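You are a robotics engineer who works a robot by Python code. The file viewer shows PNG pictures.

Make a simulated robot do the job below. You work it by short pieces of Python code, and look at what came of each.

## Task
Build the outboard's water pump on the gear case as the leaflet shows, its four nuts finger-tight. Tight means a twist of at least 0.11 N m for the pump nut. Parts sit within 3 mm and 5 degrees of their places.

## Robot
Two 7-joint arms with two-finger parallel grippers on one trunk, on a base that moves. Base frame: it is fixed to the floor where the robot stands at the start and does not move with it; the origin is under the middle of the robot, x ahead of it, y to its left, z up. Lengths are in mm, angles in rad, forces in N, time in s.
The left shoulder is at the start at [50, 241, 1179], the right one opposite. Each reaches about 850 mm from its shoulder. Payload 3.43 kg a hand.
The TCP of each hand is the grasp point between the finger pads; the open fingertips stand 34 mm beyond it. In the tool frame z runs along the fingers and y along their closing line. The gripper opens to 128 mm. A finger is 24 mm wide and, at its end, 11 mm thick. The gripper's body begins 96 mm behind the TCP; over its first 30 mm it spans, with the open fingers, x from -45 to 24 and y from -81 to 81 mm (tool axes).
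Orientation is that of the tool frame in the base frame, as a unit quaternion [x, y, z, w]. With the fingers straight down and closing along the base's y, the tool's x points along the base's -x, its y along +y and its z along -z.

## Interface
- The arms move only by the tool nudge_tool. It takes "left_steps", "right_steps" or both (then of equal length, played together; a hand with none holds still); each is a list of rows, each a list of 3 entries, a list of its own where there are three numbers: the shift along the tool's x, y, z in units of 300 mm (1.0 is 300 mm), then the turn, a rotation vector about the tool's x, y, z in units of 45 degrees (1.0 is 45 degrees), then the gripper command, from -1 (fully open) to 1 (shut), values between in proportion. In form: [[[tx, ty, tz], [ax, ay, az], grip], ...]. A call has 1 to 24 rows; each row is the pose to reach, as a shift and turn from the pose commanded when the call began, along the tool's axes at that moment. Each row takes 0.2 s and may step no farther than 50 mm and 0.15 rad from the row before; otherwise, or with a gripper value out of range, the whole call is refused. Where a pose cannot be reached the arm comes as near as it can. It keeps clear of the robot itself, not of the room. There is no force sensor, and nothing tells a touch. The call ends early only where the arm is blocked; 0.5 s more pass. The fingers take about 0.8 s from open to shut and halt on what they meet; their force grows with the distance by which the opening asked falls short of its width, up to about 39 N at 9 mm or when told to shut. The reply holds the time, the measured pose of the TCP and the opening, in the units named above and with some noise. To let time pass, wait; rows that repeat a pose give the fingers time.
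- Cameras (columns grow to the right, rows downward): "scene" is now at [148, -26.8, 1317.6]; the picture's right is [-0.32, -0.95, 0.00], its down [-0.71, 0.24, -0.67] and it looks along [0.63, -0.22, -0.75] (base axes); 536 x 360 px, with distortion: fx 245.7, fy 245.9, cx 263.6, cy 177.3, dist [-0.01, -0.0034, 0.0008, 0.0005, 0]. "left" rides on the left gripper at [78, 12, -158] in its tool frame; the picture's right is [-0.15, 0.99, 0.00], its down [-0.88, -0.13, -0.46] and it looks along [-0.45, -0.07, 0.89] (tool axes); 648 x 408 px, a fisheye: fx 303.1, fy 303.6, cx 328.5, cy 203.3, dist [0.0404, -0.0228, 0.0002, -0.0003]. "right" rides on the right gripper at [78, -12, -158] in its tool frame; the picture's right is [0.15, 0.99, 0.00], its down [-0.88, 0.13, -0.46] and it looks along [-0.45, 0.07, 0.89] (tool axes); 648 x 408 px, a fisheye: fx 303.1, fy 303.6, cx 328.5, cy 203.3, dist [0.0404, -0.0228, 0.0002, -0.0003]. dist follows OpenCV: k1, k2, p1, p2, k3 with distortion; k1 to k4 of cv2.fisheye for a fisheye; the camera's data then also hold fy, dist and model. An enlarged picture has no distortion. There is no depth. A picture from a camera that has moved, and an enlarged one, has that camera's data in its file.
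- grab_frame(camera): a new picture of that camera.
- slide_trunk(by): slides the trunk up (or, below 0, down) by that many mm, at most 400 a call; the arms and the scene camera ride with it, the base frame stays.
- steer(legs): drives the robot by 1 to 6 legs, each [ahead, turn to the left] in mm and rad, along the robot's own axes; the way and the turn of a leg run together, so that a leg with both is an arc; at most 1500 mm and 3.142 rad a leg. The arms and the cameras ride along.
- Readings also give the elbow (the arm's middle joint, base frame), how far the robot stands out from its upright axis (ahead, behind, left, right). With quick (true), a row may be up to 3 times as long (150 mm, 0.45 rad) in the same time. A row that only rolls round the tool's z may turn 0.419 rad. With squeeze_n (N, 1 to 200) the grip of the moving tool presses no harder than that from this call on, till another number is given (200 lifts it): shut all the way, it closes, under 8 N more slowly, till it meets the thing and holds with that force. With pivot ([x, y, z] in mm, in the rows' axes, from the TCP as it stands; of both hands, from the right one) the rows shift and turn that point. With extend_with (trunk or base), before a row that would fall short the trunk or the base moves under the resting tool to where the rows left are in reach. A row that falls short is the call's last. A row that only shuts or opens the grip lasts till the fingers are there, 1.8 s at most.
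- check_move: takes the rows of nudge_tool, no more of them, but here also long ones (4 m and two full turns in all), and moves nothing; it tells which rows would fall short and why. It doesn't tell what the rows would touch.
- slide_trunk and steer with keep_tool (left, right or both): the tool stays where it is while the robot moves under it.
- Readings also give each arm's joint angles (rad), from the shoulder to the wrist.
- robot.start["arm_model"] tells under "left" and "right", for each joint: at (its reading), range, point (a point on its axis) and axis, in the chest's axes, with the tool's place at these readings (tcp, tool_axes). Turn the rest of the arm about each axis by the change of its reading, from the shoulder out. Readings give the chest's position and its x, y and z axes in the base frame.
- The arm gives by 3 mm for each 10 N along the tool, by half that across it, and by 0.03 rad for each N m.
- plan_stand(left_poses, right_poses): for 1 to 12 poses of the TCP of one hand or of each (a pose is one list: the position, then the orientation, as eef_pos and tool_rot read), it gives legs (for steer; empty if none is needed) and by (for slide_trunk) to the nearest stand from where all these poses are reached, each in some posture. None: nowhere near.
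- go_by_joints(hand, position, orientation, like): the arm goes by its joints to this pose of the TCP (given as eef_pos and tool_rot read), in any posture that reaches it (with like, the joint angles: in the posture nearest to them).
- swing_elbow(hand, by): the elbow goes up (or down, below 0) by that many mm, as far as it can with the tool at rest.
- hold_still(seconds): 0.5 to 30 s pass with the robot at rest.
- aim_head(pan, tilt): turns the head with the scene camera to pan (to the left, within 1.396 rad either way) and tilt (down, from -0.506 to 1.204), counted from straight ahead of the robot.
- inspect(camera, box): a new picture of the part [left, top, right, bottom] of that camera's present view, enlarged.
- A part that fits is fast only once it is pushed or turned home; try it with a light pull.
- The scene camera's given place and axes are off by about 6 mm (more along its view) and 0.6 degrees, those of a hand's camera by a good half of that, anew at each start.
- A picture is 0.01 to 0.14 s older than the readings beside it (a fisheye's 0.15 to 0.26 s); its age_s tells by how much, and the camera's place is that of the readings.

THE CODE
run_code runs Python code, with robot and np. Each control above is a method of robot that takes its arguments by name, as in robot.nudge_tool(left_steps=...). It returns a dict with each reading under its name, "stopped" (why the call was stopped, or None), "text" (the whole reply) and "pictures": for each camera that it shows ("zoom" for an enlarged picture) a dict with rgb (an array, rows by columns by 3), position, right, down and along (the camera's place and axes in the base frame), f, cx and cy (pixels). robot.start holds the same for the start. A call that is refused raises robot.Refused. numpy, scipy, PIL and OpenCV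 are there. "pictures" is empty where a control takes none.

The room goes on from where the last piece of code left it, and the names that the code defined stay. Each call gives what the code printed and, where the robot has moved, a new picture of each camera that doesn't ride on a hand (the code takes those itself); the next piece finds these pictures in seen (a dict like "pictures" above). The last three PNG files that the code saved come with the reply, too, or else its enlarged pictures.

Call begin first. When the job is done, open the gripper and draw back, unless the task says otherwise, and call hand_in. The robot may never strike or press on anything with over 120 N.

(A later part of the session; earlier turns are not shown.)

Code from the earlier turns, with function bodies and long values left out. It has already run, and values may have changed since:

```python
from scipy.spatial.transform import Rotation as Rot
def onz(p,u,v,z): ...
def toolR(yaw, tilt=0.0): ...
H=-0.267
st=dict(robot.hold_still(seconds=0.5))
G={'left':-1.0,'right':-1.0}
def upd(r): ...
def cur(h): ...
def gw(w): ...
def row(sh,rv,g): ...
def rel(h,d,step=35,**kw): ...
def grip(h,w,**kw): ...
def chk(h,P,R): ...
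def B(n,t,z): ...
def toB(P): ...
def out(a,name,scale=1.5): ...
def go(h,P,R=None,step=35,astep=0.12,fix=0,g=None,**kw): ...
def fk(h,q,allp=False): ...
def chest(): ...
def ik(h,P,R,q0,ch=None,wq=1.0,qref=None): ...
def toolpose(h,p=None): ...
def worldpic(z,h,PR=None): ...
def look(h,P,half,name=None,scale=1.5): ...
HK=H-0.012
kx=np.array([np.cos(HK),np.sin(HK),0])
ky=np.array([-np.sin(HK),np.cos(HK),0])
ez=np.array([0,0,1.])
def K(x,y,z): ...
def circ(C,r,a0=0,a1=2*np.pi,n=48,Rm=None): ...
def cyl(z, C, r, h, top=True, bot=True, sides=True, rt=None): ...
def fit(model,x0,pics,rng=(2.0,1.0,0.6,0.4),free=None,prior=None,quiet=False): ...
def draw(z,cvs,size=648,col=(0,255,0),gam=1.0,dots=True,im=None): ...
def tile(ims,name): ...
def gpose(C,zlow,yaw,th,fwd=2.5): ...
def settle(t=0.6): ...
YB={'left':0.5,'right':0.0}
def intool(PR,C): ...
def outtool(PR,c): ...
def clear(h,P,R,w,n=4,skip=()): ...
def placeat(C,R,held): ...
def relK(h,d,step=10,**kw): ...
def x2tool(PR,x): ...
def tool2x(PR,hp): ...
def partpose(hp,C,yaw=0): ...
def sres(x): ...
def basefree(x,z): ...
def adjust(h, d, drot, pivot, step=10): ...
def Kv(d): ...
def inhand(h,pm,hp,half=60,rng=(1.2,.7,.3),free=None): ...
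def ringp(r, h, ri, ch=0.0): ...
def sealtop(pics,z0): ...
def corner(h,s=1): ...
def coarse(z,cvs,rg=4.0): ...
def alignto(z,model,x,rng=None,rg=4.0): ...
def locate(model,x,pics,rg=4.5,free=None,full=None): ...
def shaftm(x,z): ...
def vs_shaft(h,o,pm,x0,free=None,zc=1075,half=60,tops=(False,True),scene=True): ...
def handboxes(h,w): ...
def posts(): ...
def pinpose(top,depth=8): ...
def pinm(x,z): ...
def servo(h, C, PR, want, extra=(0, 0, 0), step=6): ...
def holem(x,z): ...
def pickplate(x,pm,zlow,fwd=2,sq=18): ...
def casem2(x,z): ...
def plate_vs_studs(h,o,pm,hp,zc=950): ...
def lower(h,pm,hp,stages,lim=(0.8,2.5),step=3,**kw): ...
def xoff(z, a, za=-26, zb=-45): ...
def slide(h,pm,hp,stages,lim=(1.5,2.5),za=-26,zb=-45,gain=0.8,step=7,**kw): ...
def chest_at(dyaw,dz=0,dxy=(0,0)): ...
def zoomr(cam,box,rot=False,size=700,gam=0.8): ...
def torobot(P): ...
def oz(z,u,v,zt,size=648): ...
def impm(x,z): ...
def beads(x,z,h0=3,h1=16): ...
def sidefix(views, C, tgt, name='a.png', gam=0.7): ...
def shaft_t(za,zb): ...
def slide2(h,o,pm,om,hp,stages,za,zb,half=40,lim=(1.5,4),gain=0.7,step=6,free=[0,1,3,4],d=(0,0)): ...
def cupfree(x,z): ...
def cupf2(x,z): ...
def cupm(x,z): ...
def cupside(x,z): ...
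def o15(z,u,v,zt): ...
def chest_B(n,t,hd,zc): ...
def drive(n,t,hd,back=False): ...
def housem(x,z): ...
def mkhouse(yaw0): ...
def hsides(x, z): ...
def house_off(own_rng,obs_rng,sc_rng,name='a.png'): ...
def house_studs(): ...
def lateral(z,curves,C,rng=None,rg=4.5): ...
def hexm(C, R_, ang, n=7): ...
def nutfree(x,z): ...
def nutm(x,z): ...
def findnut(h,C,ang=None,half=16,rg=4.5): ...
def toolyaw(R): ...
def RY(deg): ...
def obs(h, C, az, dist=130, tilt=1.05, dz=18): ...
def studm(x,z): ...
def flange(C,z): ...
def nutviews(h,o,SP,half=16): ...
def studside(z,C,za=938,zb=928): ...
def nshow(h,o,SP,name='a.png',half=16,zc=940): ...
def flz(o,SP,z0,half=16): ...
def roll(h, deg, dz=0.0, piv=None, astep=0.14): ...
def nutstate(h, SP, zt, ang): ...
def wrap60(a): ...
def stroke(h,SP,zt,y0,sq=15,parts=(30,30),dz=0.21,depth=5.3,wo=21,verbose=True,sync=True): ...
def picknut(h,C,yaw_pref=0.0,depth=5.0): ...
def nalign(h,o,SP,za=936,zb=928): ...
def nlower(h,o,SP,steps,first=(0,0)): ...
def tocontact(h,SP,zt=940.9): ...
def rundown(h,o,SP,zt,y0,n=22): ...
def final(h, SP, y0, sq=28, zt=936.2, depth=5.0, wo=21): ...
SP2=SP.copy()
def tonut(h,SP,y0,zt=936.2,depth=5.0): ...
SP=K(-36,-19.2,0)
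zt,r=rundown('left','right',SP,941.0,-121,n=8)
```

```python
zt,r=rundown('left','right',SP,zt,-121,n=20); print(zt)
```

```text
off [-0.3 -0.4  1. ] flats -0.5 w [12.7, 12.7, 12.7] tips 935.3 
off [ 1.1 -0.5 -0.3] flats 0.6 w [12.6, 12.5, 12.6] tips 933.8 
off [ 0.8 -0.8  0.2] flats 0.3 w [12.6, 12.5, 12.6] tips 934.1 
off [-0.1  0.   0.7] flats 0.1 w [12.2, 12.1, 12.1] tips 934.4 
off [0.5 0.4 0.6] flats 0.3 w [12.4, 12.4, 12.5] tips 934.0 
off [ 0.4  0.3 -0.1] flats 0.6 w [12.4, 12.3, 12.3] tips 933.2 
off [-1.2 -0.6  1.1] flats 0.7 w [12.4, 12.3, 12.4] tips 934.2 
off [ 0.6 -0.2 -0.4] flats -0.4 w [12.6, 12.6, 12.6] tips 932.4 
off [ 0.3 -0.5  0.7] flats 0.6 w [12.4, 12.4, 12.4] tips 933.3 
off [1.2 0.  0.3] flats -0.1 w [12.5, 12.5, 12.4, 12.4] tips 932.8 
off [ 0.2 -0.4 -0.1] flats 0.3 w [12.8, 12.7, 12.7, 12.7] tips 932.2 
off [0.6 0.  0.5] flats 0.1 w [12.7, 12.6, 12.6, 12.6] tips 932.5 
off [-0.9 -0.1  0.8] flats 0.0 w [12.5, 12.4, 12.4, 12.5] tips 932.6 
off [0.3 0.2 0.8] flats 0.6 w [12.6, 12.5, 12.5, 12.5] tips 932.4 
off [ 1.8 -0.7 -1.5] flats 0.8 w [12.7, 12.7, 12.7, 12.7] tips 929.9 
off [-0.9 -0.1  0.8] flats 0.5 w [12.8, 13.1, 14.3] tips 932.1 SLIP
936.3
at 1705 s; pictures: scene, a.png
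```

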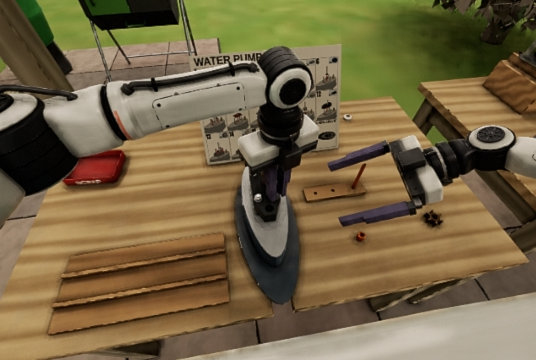

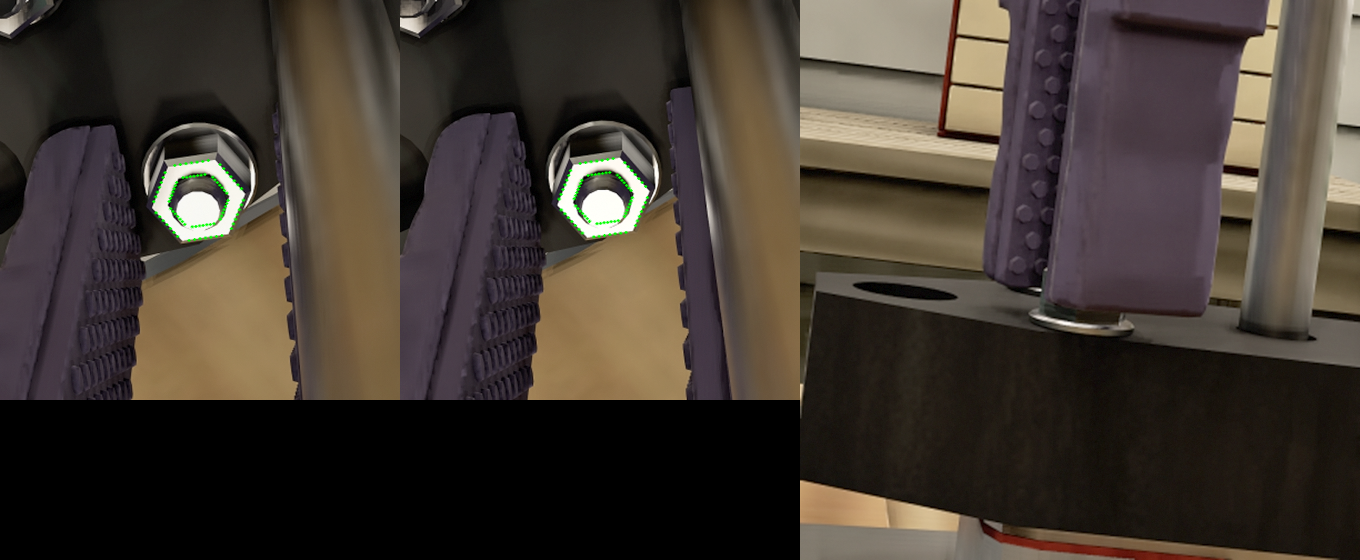

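```python
ims=final('left',SP,-121)
ims=final('left',SP,-121)
zo=look('right',SP+[0,0,932],14); tile(ims+[draw(zo,[],size=560,gam=0.7)[::-1,::-1]],'a.png')
```

```text
flats -13.2 w [12.3, 12.3, 12.4, 12.4, 12.5, 12.5, 12.6, 13.0] hand turned 49 nut turned (mod 60) 38.9 hex 36.7
flats 7.7 w [13.0, 13.1, 13.5, 13.7, 13.8, 13.8, 13.3, 12.6, 12.5, 12.7] hand turned 62 nut turned (mod 60) 3.7 hex 32.9
at 1729 s; pictures: scene, a.png
```

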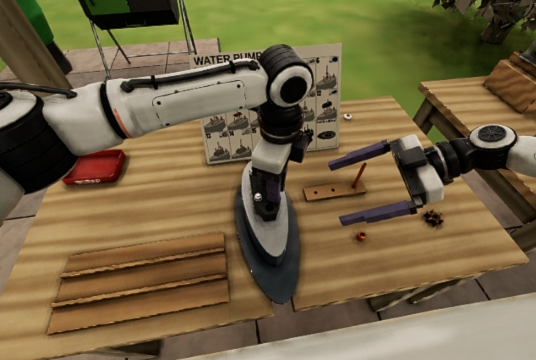

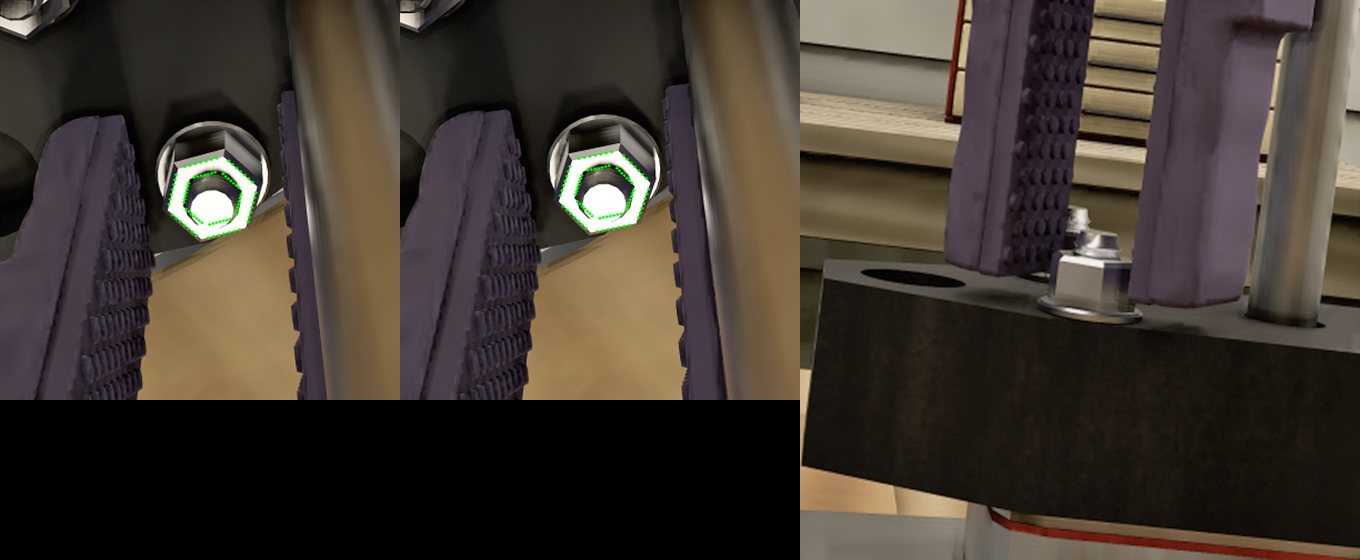

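```python
SP4=SP.copy()
rel('left',[0,0,35],step=8); p0=cur('left')[0]; go('left',p0,RY(-179))
print(chk('left',placeat(SP2+[0,0,936.2],RY(-239),[0,0.5,29]),RY(-239)))
im=tonut('left',SP2,-179); print(st['left_joint angles'])
ims=final('left',SP2,-179,sq=22)
tile([im]+ims,'a.png')
```

```text
every row is in reach
 in tool [ 0.51  1.31 64.71]
 in tool [-1.44 -0.08 44.78]
 in tool [ 0.22  1.59 33.89]
[1.461, 0.061, -1.531, 1.463, 1.457, -1.597, -1.719]
flats 27.3 w [12.1, 12.9, 13.3] hand turned 14 nut turned (mod 60) -0.2 hex 58.4
at 1747 s; pictures: scene, a.png
```

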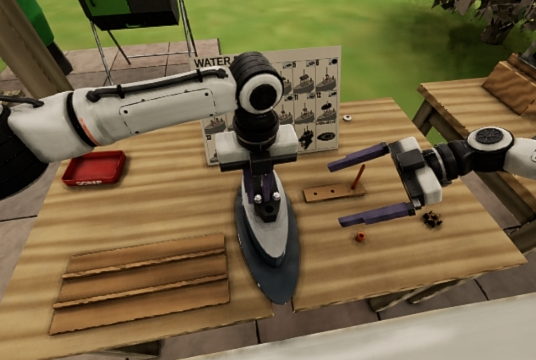

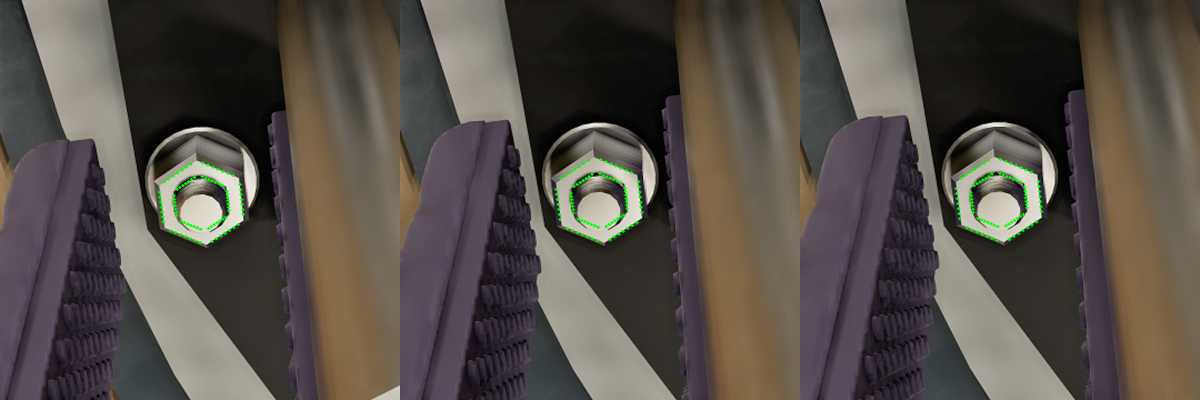

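```python
rel('left',[0,0,20],step=7); rel('left',[0,0,170],step=30)
go('left',K(-60,260,1180),RY(-90),g=gw(60)); settle(0.5)
r=robot.inspect(camera='scene',box=[268,120,344,166]); out(r['pictures']['zoom']['rgb'],'a.png',2)
r=robot.inspect(camera='scene',box=[200,120,280,172]); out(r['pictures']['zoom']['rgb'],'b.png',2)
z=look('scene',B(1056,-470,806),40); out(draw(z,[circ(B(1056,-470,803),13.5)]),'c.png',1)
```

```text
at 1753 s; pictures: scene, a.png, b.png, c.png
```

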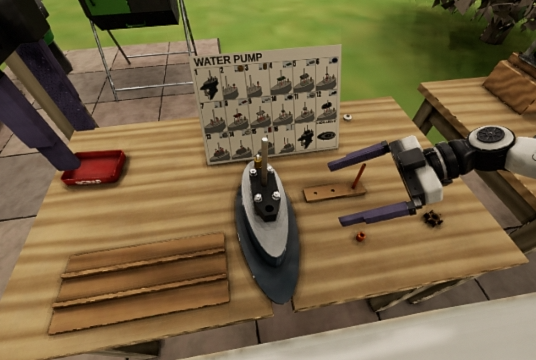

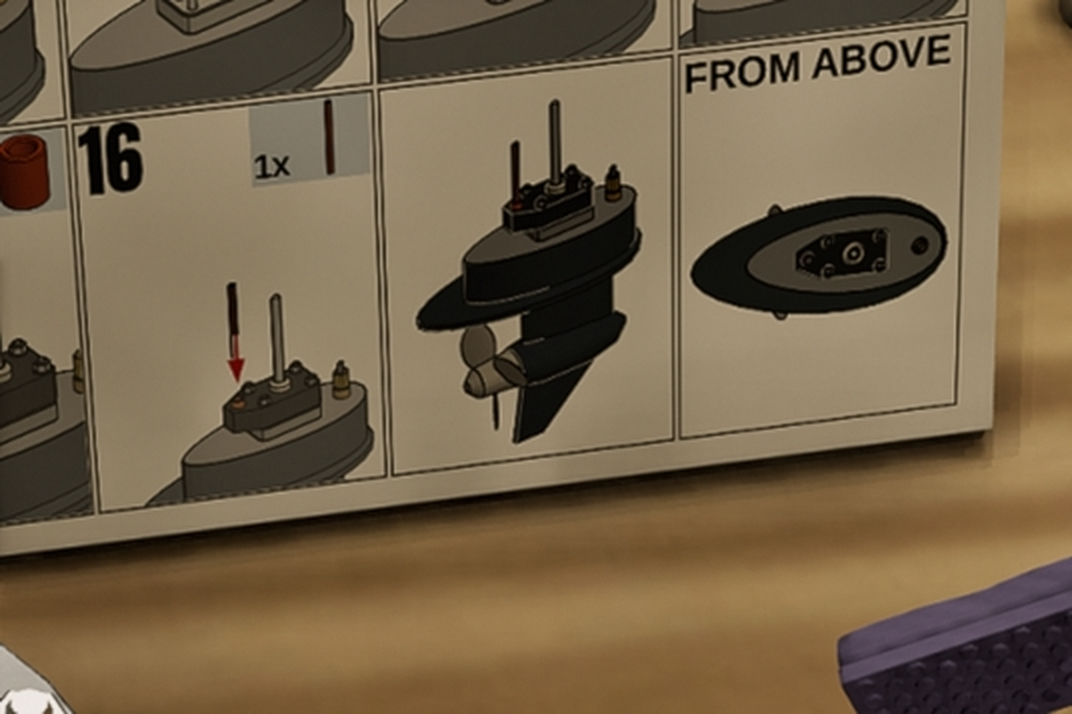

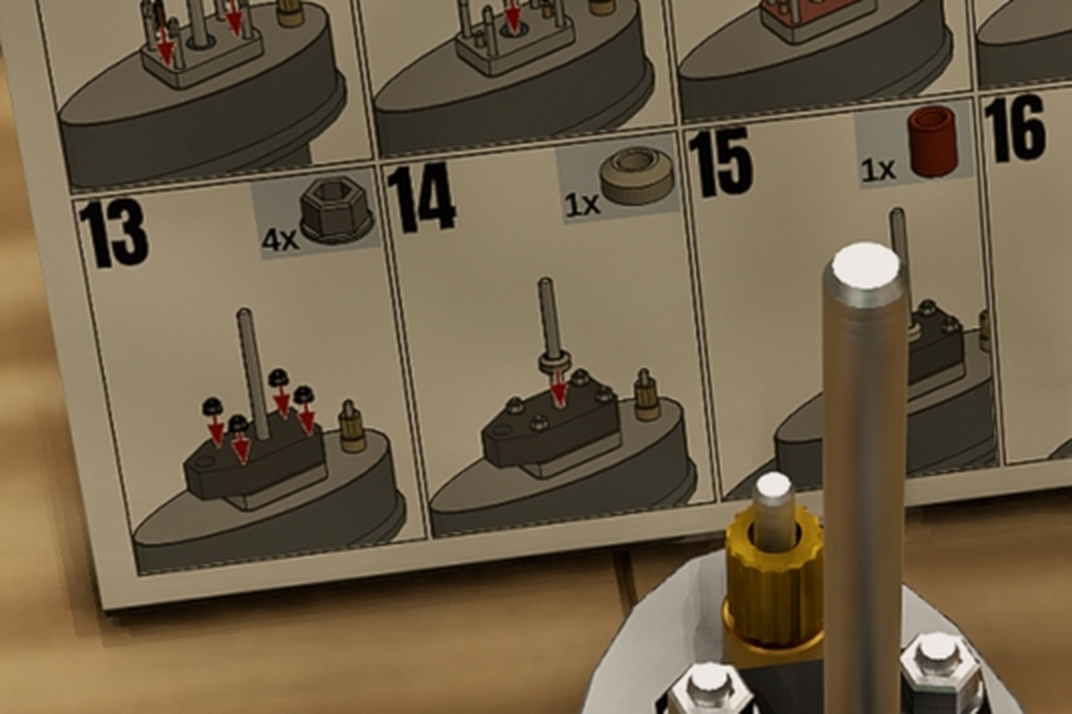

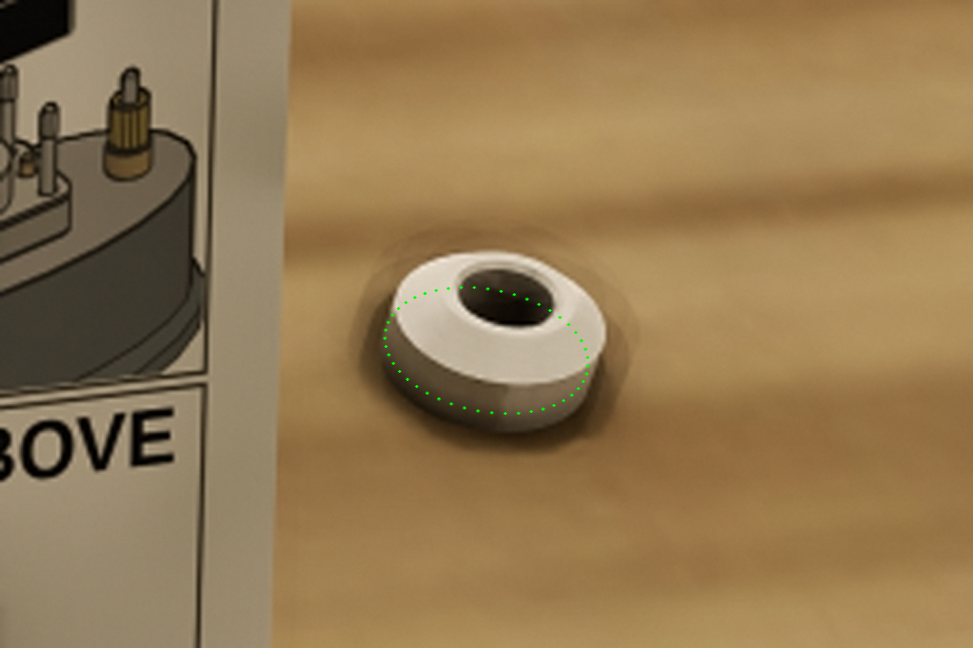

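```python
p0,R0=cur('right'); go('right',p0+[0,0,60]-30*ky,R0); 
Pp=B(470,-480,1180); Rp=toolR(H-0.55,0.6); print(chk('right',p0+[0,0,200]-30*ky,R0))
go('right',p0+[0,0,200]-30*ky,R0,g=gw(46)); print(chk('right',Pp,Rp))
go('right',Pp,Rp); print(st['right_joint angles'],toB(st['right_elbow']),toB(st['left_elbow']),st['stands out'],st['chest position'])
SL=B(1056,-470,812); Pg,Rg=gpose(SL,801.5,HK+0.15,0.6)
print(robot.plan_stand(right_poses=[list(map(float,np.r_[Pg,Rg.as_quat()])),list(map(float,np.r_[Pg+[0,0,90],Rg.as_quat()]))])['text'])
```

```text
every row is in reach
right hand would fall short: row 1 (row 1: joint 4 at its end (1 is at the shoulder); short by 54.0 mm and 0.419 rad; the last pose is in reach with the trunk moved by -50.0 mm; with extend_with the robot looks for a place from which the rows are in reach)
go err right [50.3 21.6 -2.9] 0.412
[1.389, 2.445, -0.85, 2.508, 2.007, -1.131, 0.354] [  77.38 -467.86 1280.9 ] [ 531.34  413.85 1329.5 ] [470.0, 280.0, 501.0, 522.0] [243.6, -88.7, 1228.2]
legs: [[0.0, -1.571], [150.0, 0.0], [0.0, 2.618]]
by: -100.0
at 1759 s; pictures: scene
```

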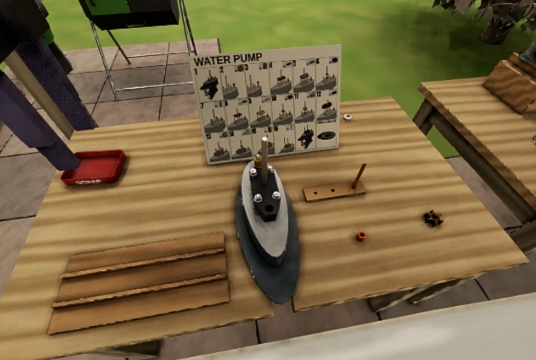

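```python
go('right',B(600,-520,1180),toolR(H-0.3,0.5)); print(st['right_joint angles'],toB(st['right_elbow']))
c0,Rc0=chest(); x,y,h0=st['robot x, y, heading']; b0=np.array([x,y,0])
for dh in (0.5,0.7,0.9):
  for zc in (1140,1180):
    Rz=Rot.from_euler('z',dh); c=b0+Rz.apply(c0-b0); c[2]=zc; ch=(c,Rz.as_matrix()@Rc0)
    for yw in (0.15,-0.15):
        Pg,Rg=gpose(SL,801.5,HK+yw,0.6)
        q,e=ik('right',Pg,Rg,np.array([1.5,1.2,-1.5,1.0,1.7,-1.0,0.3]),ch=ch,wq=0.3)
        _,_,pts,_=fk('right',q,True); W=[toB(ch[0]+ch[1]@p).round() for p in pts]
        print(dh,zc,yw,round(e,1),q.round(2),W[1],W[3],W[5])
```

```text
[0.983, 1.99, -0.595, 2.122, 1.735, -1.384, 0.574] [ 208.59 -547.67 1304.6 ]
0.5 1140 0.15 0.0 [ 1.13  1.32 -1.39  0.73  1.91 -0.75 -0.39] [ 412. -209. 1140.] [ 626. -431. 1102.] [ 912. -490. 1031.]
0.5 1140 -0.15 0.0 [ 1.26  1.35 -1.58  0.92  1.54 -0.7   0.29] [ 412. -209. 1140.] [ 624. -435. 1113.] [ 913. -447. 1031.]
0.5 1180 0.15 0.0 [ 1.02  1.25 -1.35  0.63  2.01 -0.7  -0.49] [ 412. -209. 1180.] [ 635. -418. 1122.] [ 912. -490. 1031.]
0.5 1180 -0.15 0.0 [ 1.15  1.29 -1.57  0.84  1.61 -0.61  0.25] [ 412. -209. 1180.] [ 632. -424. 1137.] [ 913. -447. 1031.]
0.7 1140 0.15 0.0 [ 1.37  1.64 -1.9   0.84  2.26 -0.64 -0.52] [ 447. -175. 1140.] [ 639. -418. 1134.] [ 912. -490. 1031.]
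0.7 1140 -0.15 0.0 [ 1.2   1.67 -1.69  1.03  1.72 -0.58  0.24] [ 447. -175. 1140.] [ 634. -422. 1141.] [ 913. -447. 1031.]
0.7 1180 0.15 0.0 [ 1.06  1.55 -1.81  0.75  2.59 -0.56 -0.72] [ 447. -175. 1180.] [ 657. -403. 1163.] [ 912. -490. 1031.]
0.7 1180 -0.15 0.0 [ 1.05  1.59 -1.7   0.96  1.88 -0.46  0.18] [ 447. -175. 1180.] [ 649. -410. 1171.] [ 913. -447. 1031.]
0.9 1140 0.15 0.0 [ 1.77  1.96 -2.07  0.82  2.07 -0.76 -0.58] [ 474. -134. 1140.] [ 639. -395. 1111.] [ 912. -490. 1031.]
0.9 1140 -0.15 0.0 [ 1.26  1.92 -1.92  1.03  2.01 -0.5   0.03] [ 474. -134. 1140.] [ 647. -390. 1160.] [ 913. -447. 1031.]
0.9 1180 0.15 0.0 [ 2.08  1.97 -2.28  0.72  1.98 -0.75 -0.64] [ 474. -134. 1180.] [ 644. -386. 1117.] [ 912. -490. 1031.]
0.9 1180 -0.15 0.0 [ 1.48  1.87 -2.18  0.96  2.05 -0.44 -0.02] [ 474. -134. 1180.] [ 657. -384. 1176.] [ 913. -447. 1031.]
at 1760 s; pictures: scene
```

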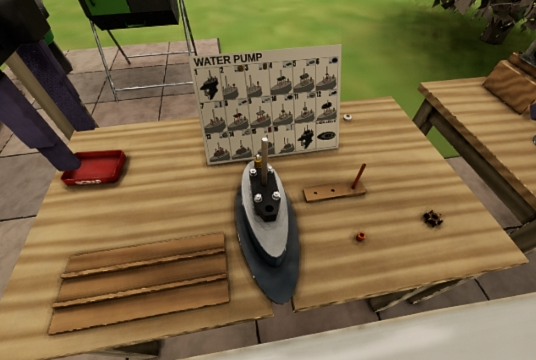

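```python
print(cur('left')[0][2],cur('right')[0][2])
r=upd(robot.steer(legs=[[0,0.6]])); print(st['robot x, y, heading'],toB(cur('right')[0]),toB(cur('left')[0]))
upd(robot.aim_head(pan=-1.0,tilt=0.7))
Pg,Rg=gpose(SL,801.5,HK+0.25,0.6); Pa=B(840,-530,1170); print(chk('right',Pa,Rg))
go('right',Pa,Rg); print(st['right_joint angles'],toB(st['right_elbow']))
upd(robot.slide_trunk(by=-85)); print(st['chest position'],toB(cur('right')[0]),toB(cur('left')[0]),toB(st['left_elbow']))
Pb=Pg+[0,0,110]-60*np.array([np.cos(HK+0.25),np.sin(HK+0.25),0]); print(toB(Pb),chk('right',Pb,Rg),chk('right',Pg,Rg))
out(robot.grab_frame(camera='right')['pictures']['right']['rgb'],'a.png')
```

```text
1178.5 1176.1
[239.9, -86.1, 0.328] [ 824.2  -229.68 1175.3 ] [ 489.23  361.59 1179.5 ]
every row is in reach
[1.342, 2.255, -1.124, 1.454, 1.92, -1.299, -0.398] [ 428.54 -497.87 1280.5 ]
[242.5, -89.0, 1145.0] [ 840.2  -531.87 1083.1 ] [ 488.93  361.2  1093.8 ] [ 233.21  491.03 1242.5 ]
[ 986.23 -486.93  946.34] every row is in reach every row is in reach
at 1768 s; pictures: scene, a.png
```

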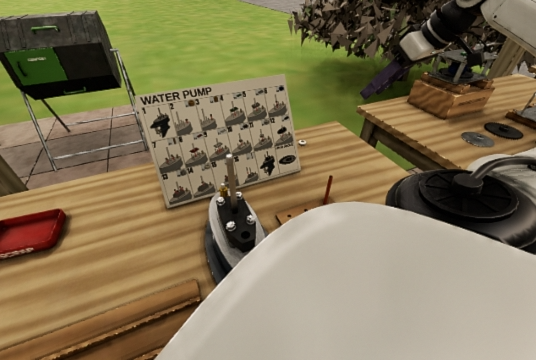

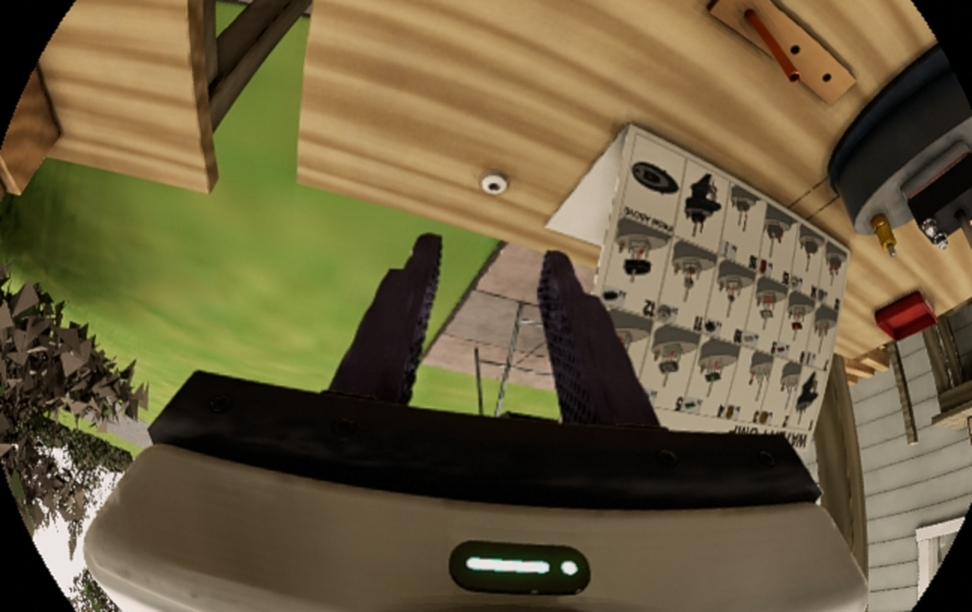

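```python
go('right',Pb+[0,0,20]-20*ky,Rg,step=25); settle(0.5)
def slm(x,z):
    # x: top centre, outer radius, band height, hole radius, total height
    C=np.array(x[:3]); return cyl(z,C-(x[6]-x[4])*ez,x[3],x[4])+[circ(C,x[5])]
z=look('right',SL-6*ez,35); zs=look('scene',SL-6*ez,35)
x0=[*SL,14,8,6.3,12]
tile([draw(z,slm(x0,z)),draw(zs,slm(x0,zs))],'a.png')
p=robot.grab_frame(camera='right')['pictures']['right']; out(p['rgb'],'b.png')
```

```text
at 1770 s; pictures: scene, a.png, b.png
```

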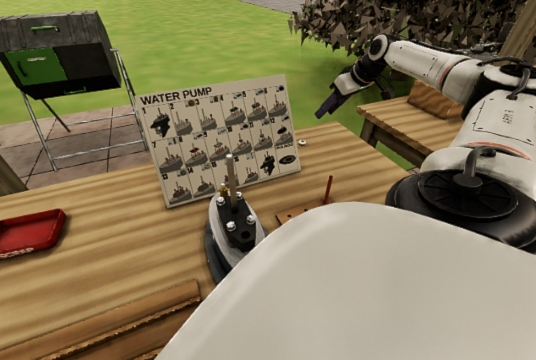

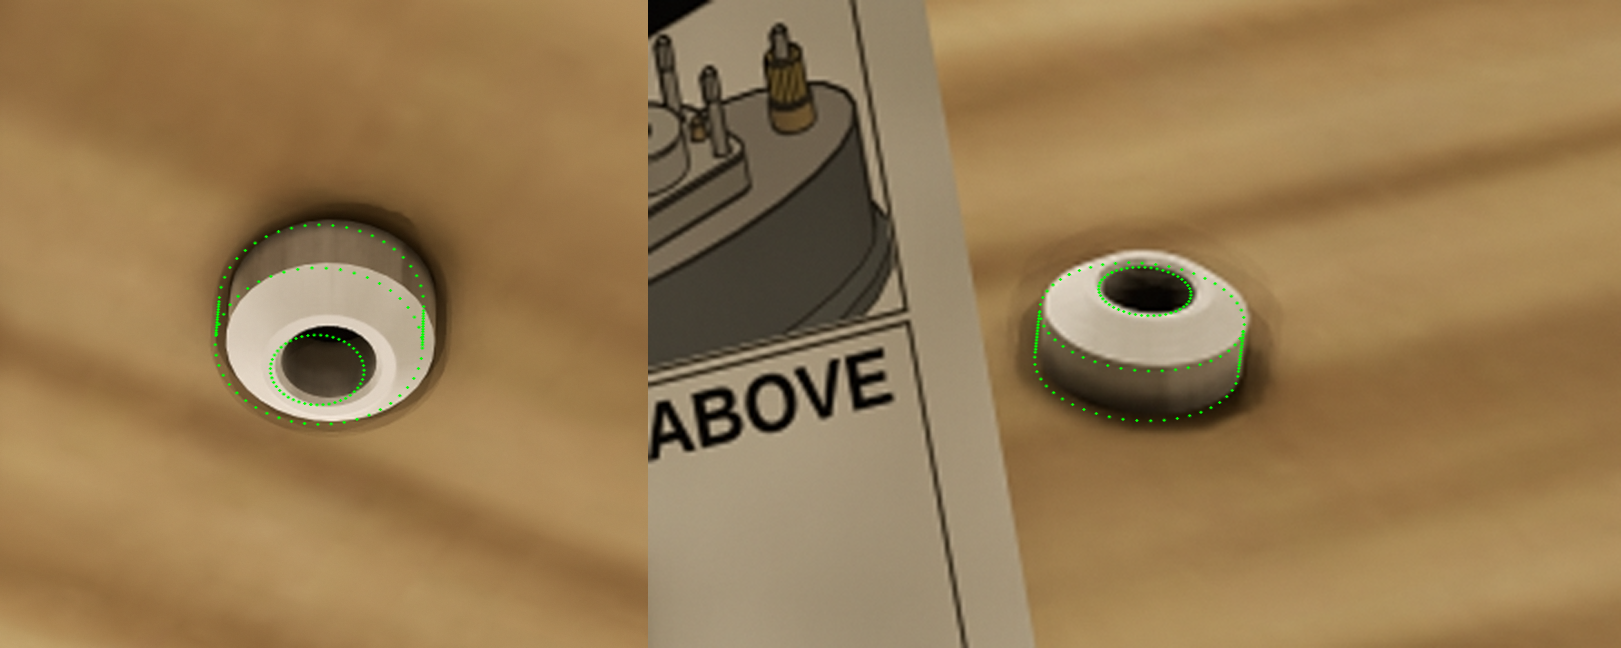

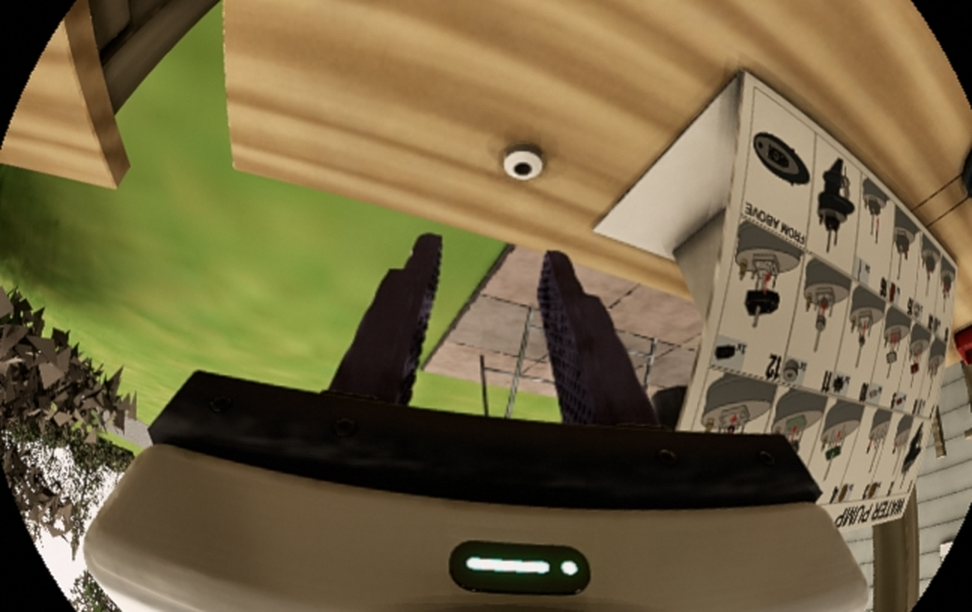

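```python
pw=worldpic(dict(p),'right') if False else p
try: print('leaflet corner',toB(onz(p,741/1.5,71/1.5,800)),toB(onz(p,595/1.5,232/1.5,800)))
except Exception as e: print(e)
x=locate(slm,x0,[z],free=[0,1,3,4,5]); print(toB(x[:3]),x[3:])
x=fit(slm,x,[z],rng=(.6,.3),free=[0,1,3,4,5,6]); print(toB(x[:3]),x[3:])
im0=draw(z,slm(x,z),size=560); xs=np.r_[x[:2],812,14,8.3,6.4,12]
Pg,Rg=gpose(xs[:3],801.5,HK+0.25,0.6); want=intool((Pg,Rg),xs[:3])+[0,YB['right'],0]; print(want)
go('right',Pg+[0,0,60]-15*ky,Rg,step=20); go('right',Pg+[0,0,30],Rg,step=12); settle(0.5)
z=look('right',xs[:3]-6*ez,30); x=locate(slm,xs,[z],free=[0,1]); print(toB(x[:3]),intool(z['tool'],x[:3]))
tile([im0,draw(z,slm(x,z),size=560)],'a.png'); out(robot.grab_frame(camera='right')['pictures']['right']['rgb'],'b.png')
```

```text
leaflet corner [ 919.3  -379.88  800.  ] [1110.74 -378.28  800.  ]
  fit median res 0.02, used 0.92
[1054.05 -469.13  812.  ] [14.01  8.76  6.34 12.  ]
  fit median res 0.02, used 1.00
[1054.03 -469.14  812.  ] [14.02  7.95  6.35 11.18]
[ 4.01  0.   26.75]
go err right [ 0.11 -4.41  4.06] 0.003
  fit median res 0.12, used 1.00
[1054.43 -469.69  812.  ] [19.67 -2.61 50.47]
at 1774 s; pictures: scene, a.png, b.png
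```

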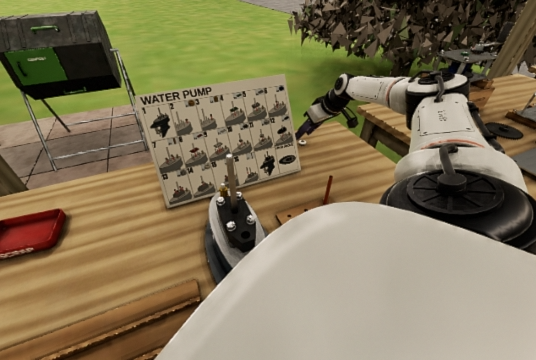

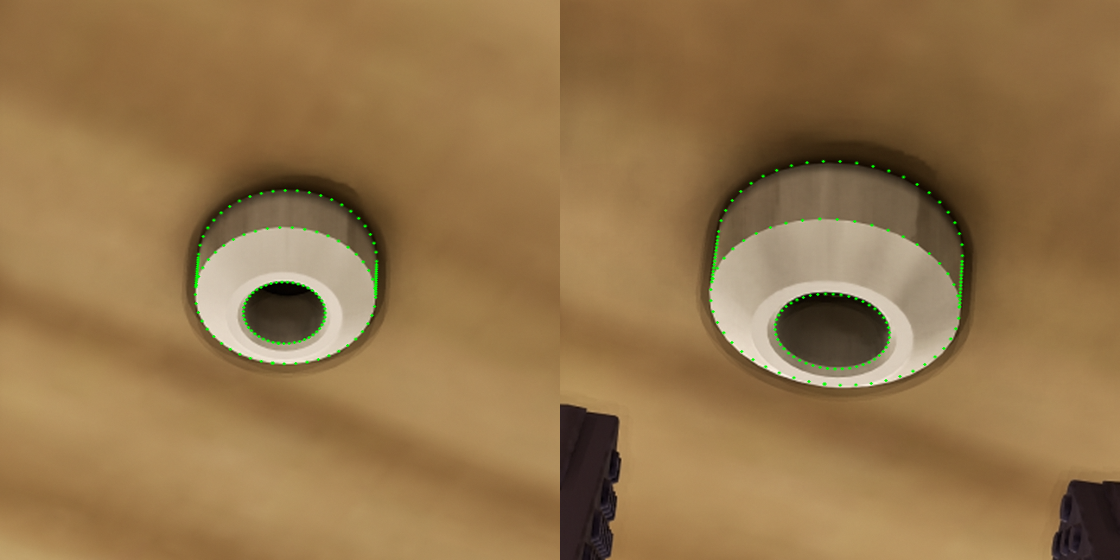

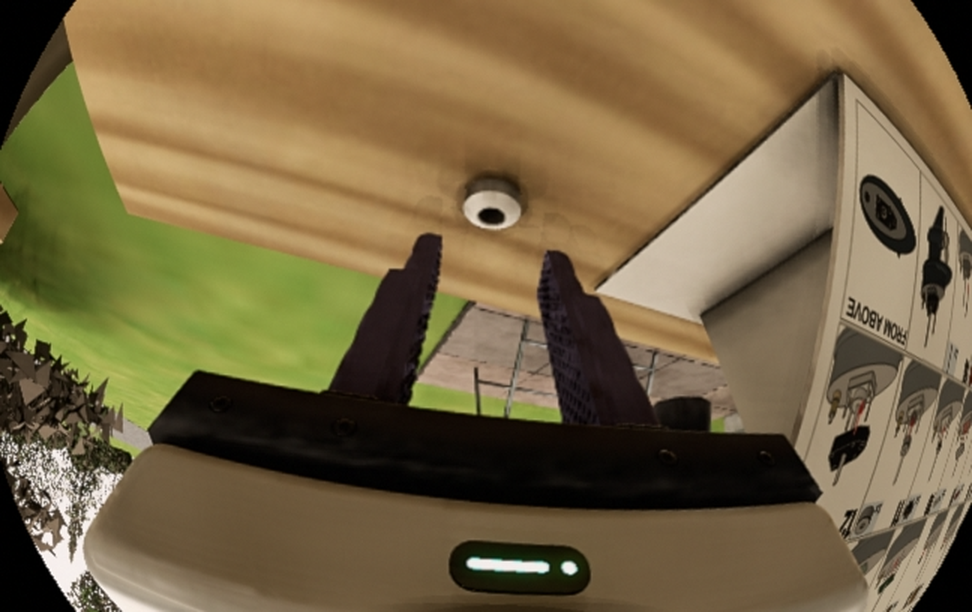

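```python
xs=np.r_[x[:2],811.2,14.02,7.95,6.35,11.2]
Pg,Rg=gpose(xs[:3],801.8,HK+0.25,0.6); want=intool((Pg,Rg),xs[:3])
for k in (14,5,0):
    z=look('right',xs[:3]-6*ez,30); xs=locate(slm,xs,[z],free=[0,1]); print(toB(xs[:3]),intool(z['tool'],xs[:3]))
    servo('right',xs[:3],z['tool'],want,[0,0,k],step=4); settle(0.5)
z=look('right',xs[:3]-6*ez,30); x1=fit(slm,xs,[z],free=[0,1,2]); print('free z',toB(x1[:3]),intool(z['tool'],x1[:3]),want)
xs=locate(slm,xs,[z],free=[0,1]); print(intool(z['tool'],xs[:3]), 'corner z',outtool(z['tool'],[12,0,34])[2])
zs=look('scene',xs[:3],35)
tile([draw(z,slm(xs,z),size=560),draw(zs,[],size=560)],'a.png')
```

```text
fit median res 0.07, used 1.00
[1054.89 -469.62  811.2 ] [19.74 -2.66 51.4 ]
  fit median res 0.03, used 0.97
[1054.17 -468.63  811.2 ] [12.34 -0.89 38.71]
  fit median res 0.06, used 0.95
[1055.06 -469.5   811.2 ] [ 7.14 -1.38 31.35]
  fit median res 0.02, used 0.98
free z [1053.84 -469.85  811.91] [ 5.8   0.01 26.84] [ 4.63  0.   27.65]
  fit median res 0.06, used 0.97
[ 5.42  0.06 27.97] corner z 802.5058429383708
at 1778 s; pictures: scene, a.png
```

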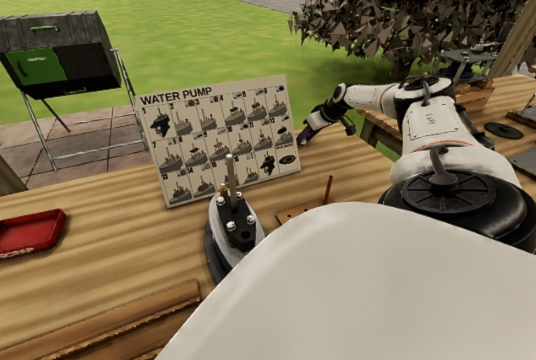

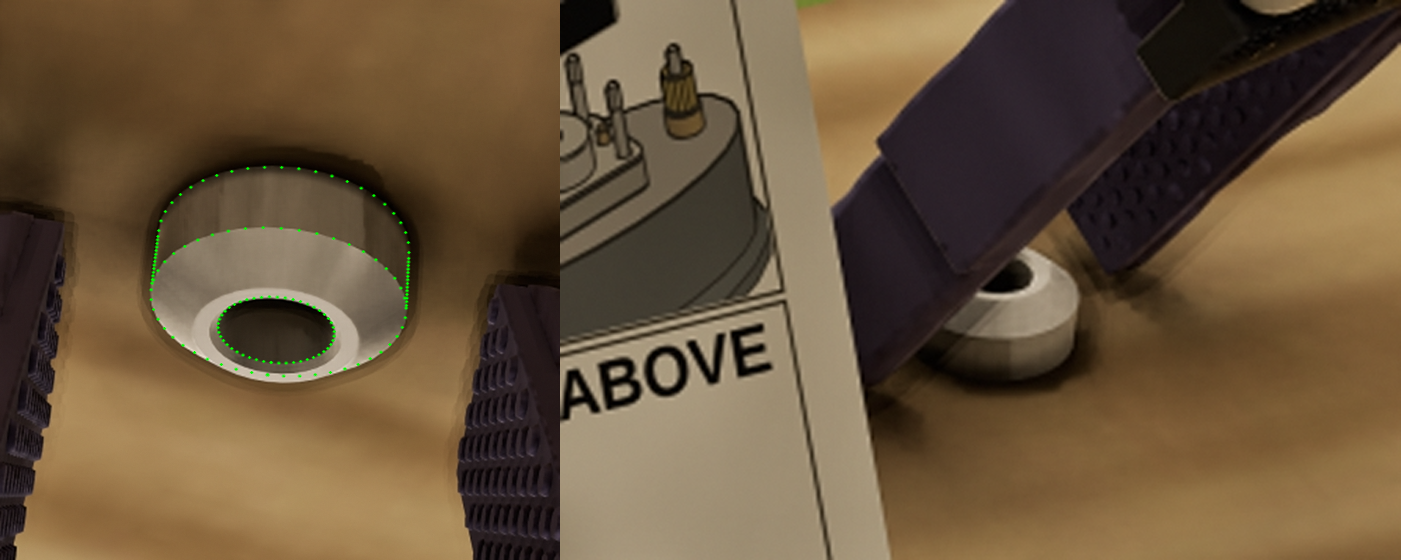

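```python
def slt(x,z):
    # tiltable slinger: x = hole centre + rotation*50 (K frame)
    Rm=(Rot.from_euler('z',HK)*Rot.from_rotvec(np.array(x[3:6])/50)).as_matrix(); C=np.array(x[:3]); zz={'position':Rm.T@(z['position']-C)}
    return [C+c@Rm.T for c in slm([0,0,0,14.02,7.95,6.35,11.2],zz)]
print(grip('right',0,squeeze_n=20)); settle(0.5)
z=look('right',xs[:3]-6*ez,30); xg=fit(slt,[*xs[:3],0,0,0],[z],free=[0,1,2,3,4],rng=(1.5,.7,.3)); print(toB(xg[:3]),xg[3:]); hp=x2tool(z['tool'],xg); print(hp[0])
rel('right',[0,0,8],step=4); rel('right',[0,0,40],step=15); settle(0.5)
a,sl,z2=inhand('right',slt,hp,half=30,free=[0,1,2,3,4]); print(st['right_gripper_width'])
tile([draw(z,slt(xg,z),size=560),draw(z2,slt(a,z2),size=560)],'a.png')
```

```text
26.8
  fit median res 0.03, used 0.94
[1053.4  -470.29  812.16] [0.32 0.03 0.  ]
[ 6.09 -0.34 26.41]
  at [ 334.97 -366.2   858.18] [-0.25  0.46  0.07] slip [ 0.23 -0.   -0.22 -0.53  0.49  0.  ]
26.8
at 1782 s; pictures: scene, a.png
```

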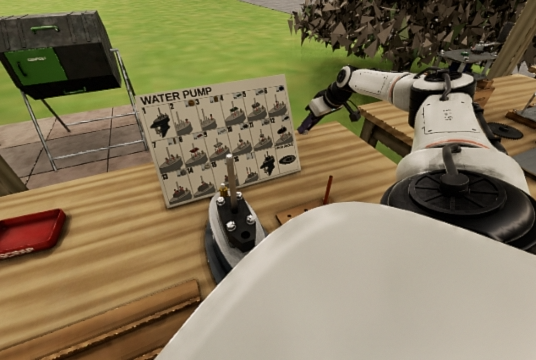

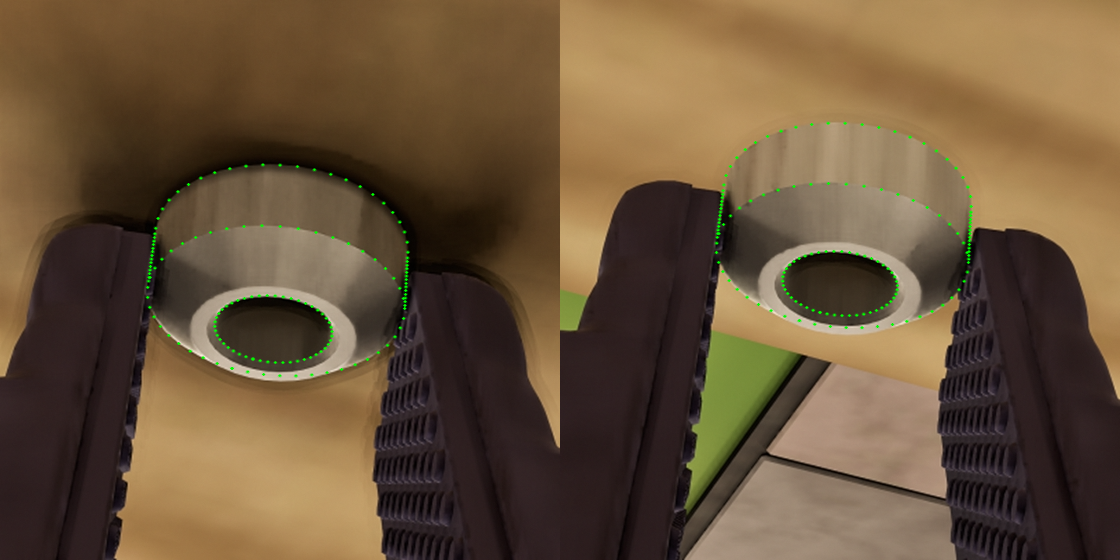

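```python
hp=x2tool(z2['tool'],a)
go('right',Pb+[0,0,20]-20*ky,Rg,step=20); go('right',B(840,-530,1090),Rg,step=25)
upd(robot.slide_trunk(by=85)); print(st['chest position'],toB(cur('right')[0]),toB(cur('left')[0]))
Rr=toolR(H+0.3,0.6); print(chk('right',B(824,-260,1178),Rr)); go('right',B(824,-260,1178),Rr,step=25)
print(cur('left')[0][2],cur('right')[0][2])
r=upd(robot.steer(legs=[[0,-0.61]])); print(st['robot x, y, heading'],toB(cur('right')[0]),toB(cur('left')[0]))
upd(robot.aim_head(pan=-0.15,tilt=0.9)); settle(0.5)
a,sl,z2=inhand('right',slt,hp,half=30,free=[0,1,2,3,4]); print(st['right_gripper_width'],st['right_joint angles'])
P,R=partpose(hp,K(0,0.7,1090),0); print(np.degrees(toolyaw(R)))
R=toolR(HK,0.6)
for zz_ in (1100,1070,1000,938): 
    P=placeat(K(0,0.7,zz_),R,hp[0]); print(zz_,chk('right',P,R),clear('right',P,R,27))
```

```text
[243.6, -88.6, 1219.7] [ 841.2  -530.97 1176.3 ] [ 489.19  361.37 1177.8 ]
every row is in reach
1179.8 1176.7
[247.2, -85.8, -0.272] [ 586.46 -539.28 1177.6 ] [ 665.89  163.38 1178.4 ]
  at [-120.43 -444.   1151.21] [  0.12   0.73 -26.85] slip [ 0.41 -0.22 -0.33  0.43  0.16  0.  ]
26.8 [1.026, 2.213, -0.73, 2.171, 1.796, -1.145, 0.457]
14.088876417989397
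1100 every row is in reach [(22.0, 'shaft', 'tip-1'), (23.0, 'shaft', 'tip+1'), (58.6, 'shaft', 'fin-1'), (59.1, 'shaft', 'fin+1')]
1070 every row is in reach [(6.5, 'shaft', 'tip-1'), (8.5, 'shaft', 'tip+1'), (33.5, 'shaft', 'fin-1'), (34.2, 'shaft', 'fin+1')]
1000 right hand would fall short: row 1 (row 1: joint 4 at its end (1 is at the shoulder); short by 253.0 mm and 0.14 rad; another posture of the arm reaches the last pose; with extend_with the robot looks for a place from which the rows are in reach) [(6.5, 'shaft', 'tip-1'), (6.9, 'shaft', 'fin-1'), (8.5, 'shaft', 'tip+1'), (8.9, 'shaft', 'fin+1')]
938 right hand would fall short: row 1 (row 1: joint 4 at its end (1 is at the shoulder); short by 310.0 mm and 0.175 rad; another posture of the arm reaches the last pose; with extend_with the robot looks for a place from which the rows are in reach) [(6.5, 'shaft', 'tip-1'), (6.9, 'shaft', 'fin-1'), (8.5, 'shaft', 'tip+1'), (8.9, 'shaft', 'fin+1')]
at 1794 s; pictures: scene, 3627_zoom.png
```

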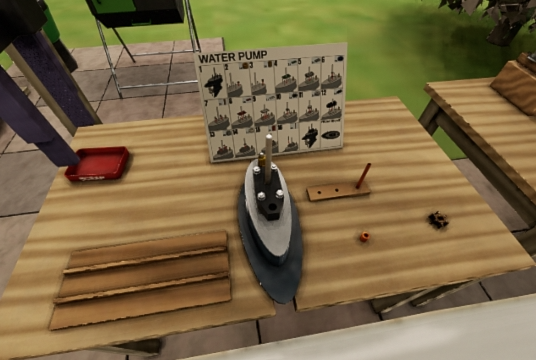

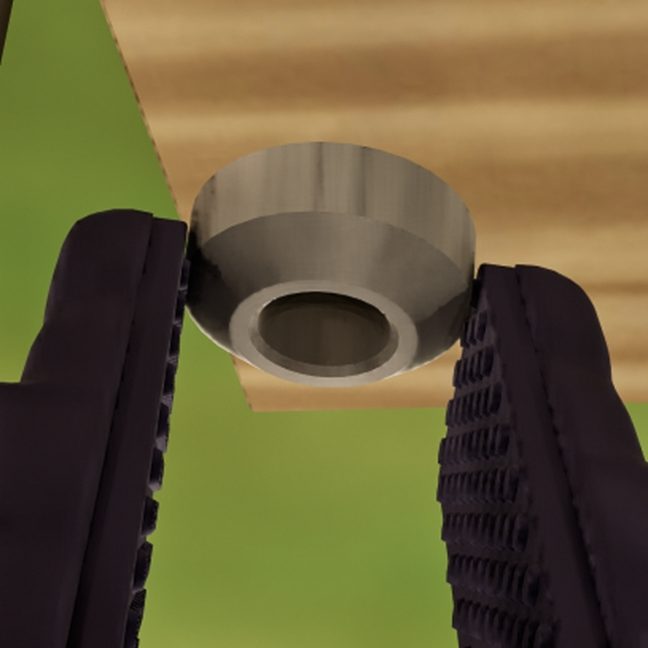

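```python
PR=toolpose('right'); up_t=(PR[1].inv()*(Rot.from_euler('z',HK)*Rot.from_rotvec(np.array(a[3:6])/50))).apply([0,0,1]); print('part axis in tool',up_t, np.degrees(np.arctan2(-up_t[0],-up_t[2])))
R=toolR(HK+0.3,0.6); P=placeat(K(0,-150,1135),R,hp[0]); print(chk('right',P,R)); go('right',P,R,step=25); print(st['right_joint angles'],toB(st['right_elbow']))
for yw in (0,0.2,0.35,np.pi/2):
    R=toolR(HK+yw,0.6)
    P0,R0=cur('right'); rows=[]
    for zz_ in (1110,1070,1000,938):
        P=placeat(K(0,0.7,zz_),R,hp[0]); rows.append(row(R0.inv().apply(P-P0),(R0.inv()*R).as_rotvec(),G['right']))
    print(yw,robot.check_move(right_steps=rows)['text'])
```

```text
part axis in tool [-0.58 -0.   -0.82] 35.28067905811367
every row is in reach
[-0.262, 2.248, 0.534, 2.217, 1.812, -0.841, 0.737] [ 374.47 -499.19 1412.2 ]
0 right hand would fall short: row 1, 2, 3, 4 (row 1: joint 1, 2 at its end (1 is at the shoulder); short by 13.0 mm and 0.017 rad; another posture of the arm reaches the last pose; with extend_with the robot looks for a place from which the rows are in reach)
0.2 right hand would fall short: row 3, 4 (row 3: joint 1, 2 at its end (1 is at the shoulder); short by 12.0 mm and 0.0 rad; another posture of the arm reaches the last pose; with extend_with the robot looks for a place from which the rows are in reach)
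0.35 right hand would fall short: row 4 (row 4: joint 1, 2 at its end (1 is at the shoulder); short by 27.0 mm and 0.0 rad; another posture of the arm reaches the last pose; with extend_with the robot looks for a place from which the rows are in reach)
1.5707963267948966 every row is in reach
at 1797 s; pictures: scene
```

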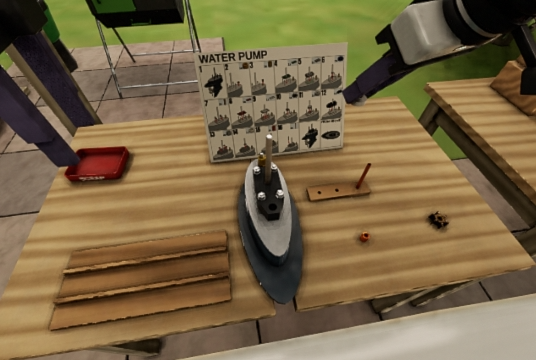

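```python
R=toolR(HK+np.pi/2,0.612); go('right',placeat(K(0,-100,1130),R,hp[0]),R,step=25); go('right',placeat(K(0,0.7,1115),R,hp[0]),R,step=20)
go('right',placeat(K(0,0.7,1092),R,hp[0]),R,step=8); print(st['right_joint angles'],toB(st['right_elbow']))
P,Ro=obs('left',K(0,0,1070),135,dist=140); print(chk('left',P+60*ky,Ro),chk('left',P,Ro))
```

```text
[-0.932, 2.433, 0.986, 1.738, 2.499, -0.953, -0.918] [ 507.31 -452.69 1360.5 ]
left hand would fall short: row 1 (row 1: joint 4 at its end (1 is at the shoulder); short by 35.0 mm and 0.314 rad; the last pose is in reach with the trunk moved by -200.0 mm; with extend_with the robot looks for a place from which the rows are in reach) left hand would fall short: row 1 (row 1: joint 4 at its end (1 is at the shoulder); short by 43.0 mm and 0.279 rad; the last pose is in reach with the trunk moved by -150.0 mm; with extend_with the robot looks for a place from which the rows are in reach)
at 1802 s; pictures: scene
```

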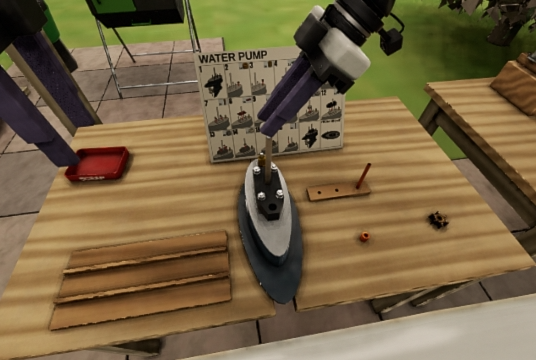

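```python
for az in (118,110,100,90):
    P,Ro=obs('left',K(0,0,1070),az,dist=140); t=chk('left',P,Ro); print(az,t[:80])
    if 'every row' in t: break
go('left',P,Ro,step=20,g=-1); settle(0.6)
hp=(hp[0],hp[1])
# re-express the part's frame so that its own yaw is zero at this hand pose
PR=toolpose('right'); Rp=PR[1]*hp[1]; ax=Rp.apply([0,0,1]); v=np.cross(ez,ax); 
hp=x2tool(PR,np.r_[outtool(PR,hp[0]),50*(v@kx),50*(v@ky),0]); print(tool2x(PR,hp)[3:])
a,b,d=vs_shaft('right','left',slt,lambda T:tool2x(T,hp),free=[0,1,2,3,4],half=35)
```

```text
118 every row is in reach
[-0.18 -0.3   0.  ]
  fit median res 0.05, used 0.93
  fit median res 0.04, used 0.54
  view shift [-1.93  0.24]
  fit median res 0.11, used 0.43
  view shift [-0.78  0.58]
  fit median res 0.06, used 0.96
part [  -0.09    1.32 1091.15] [-0.41  0.05  0.  ] shaft [  -0.5    -1.21 1065.46] move [ -0.4   -2.53 -25.69]
at 1806 s; pictures: scene, a.png
```

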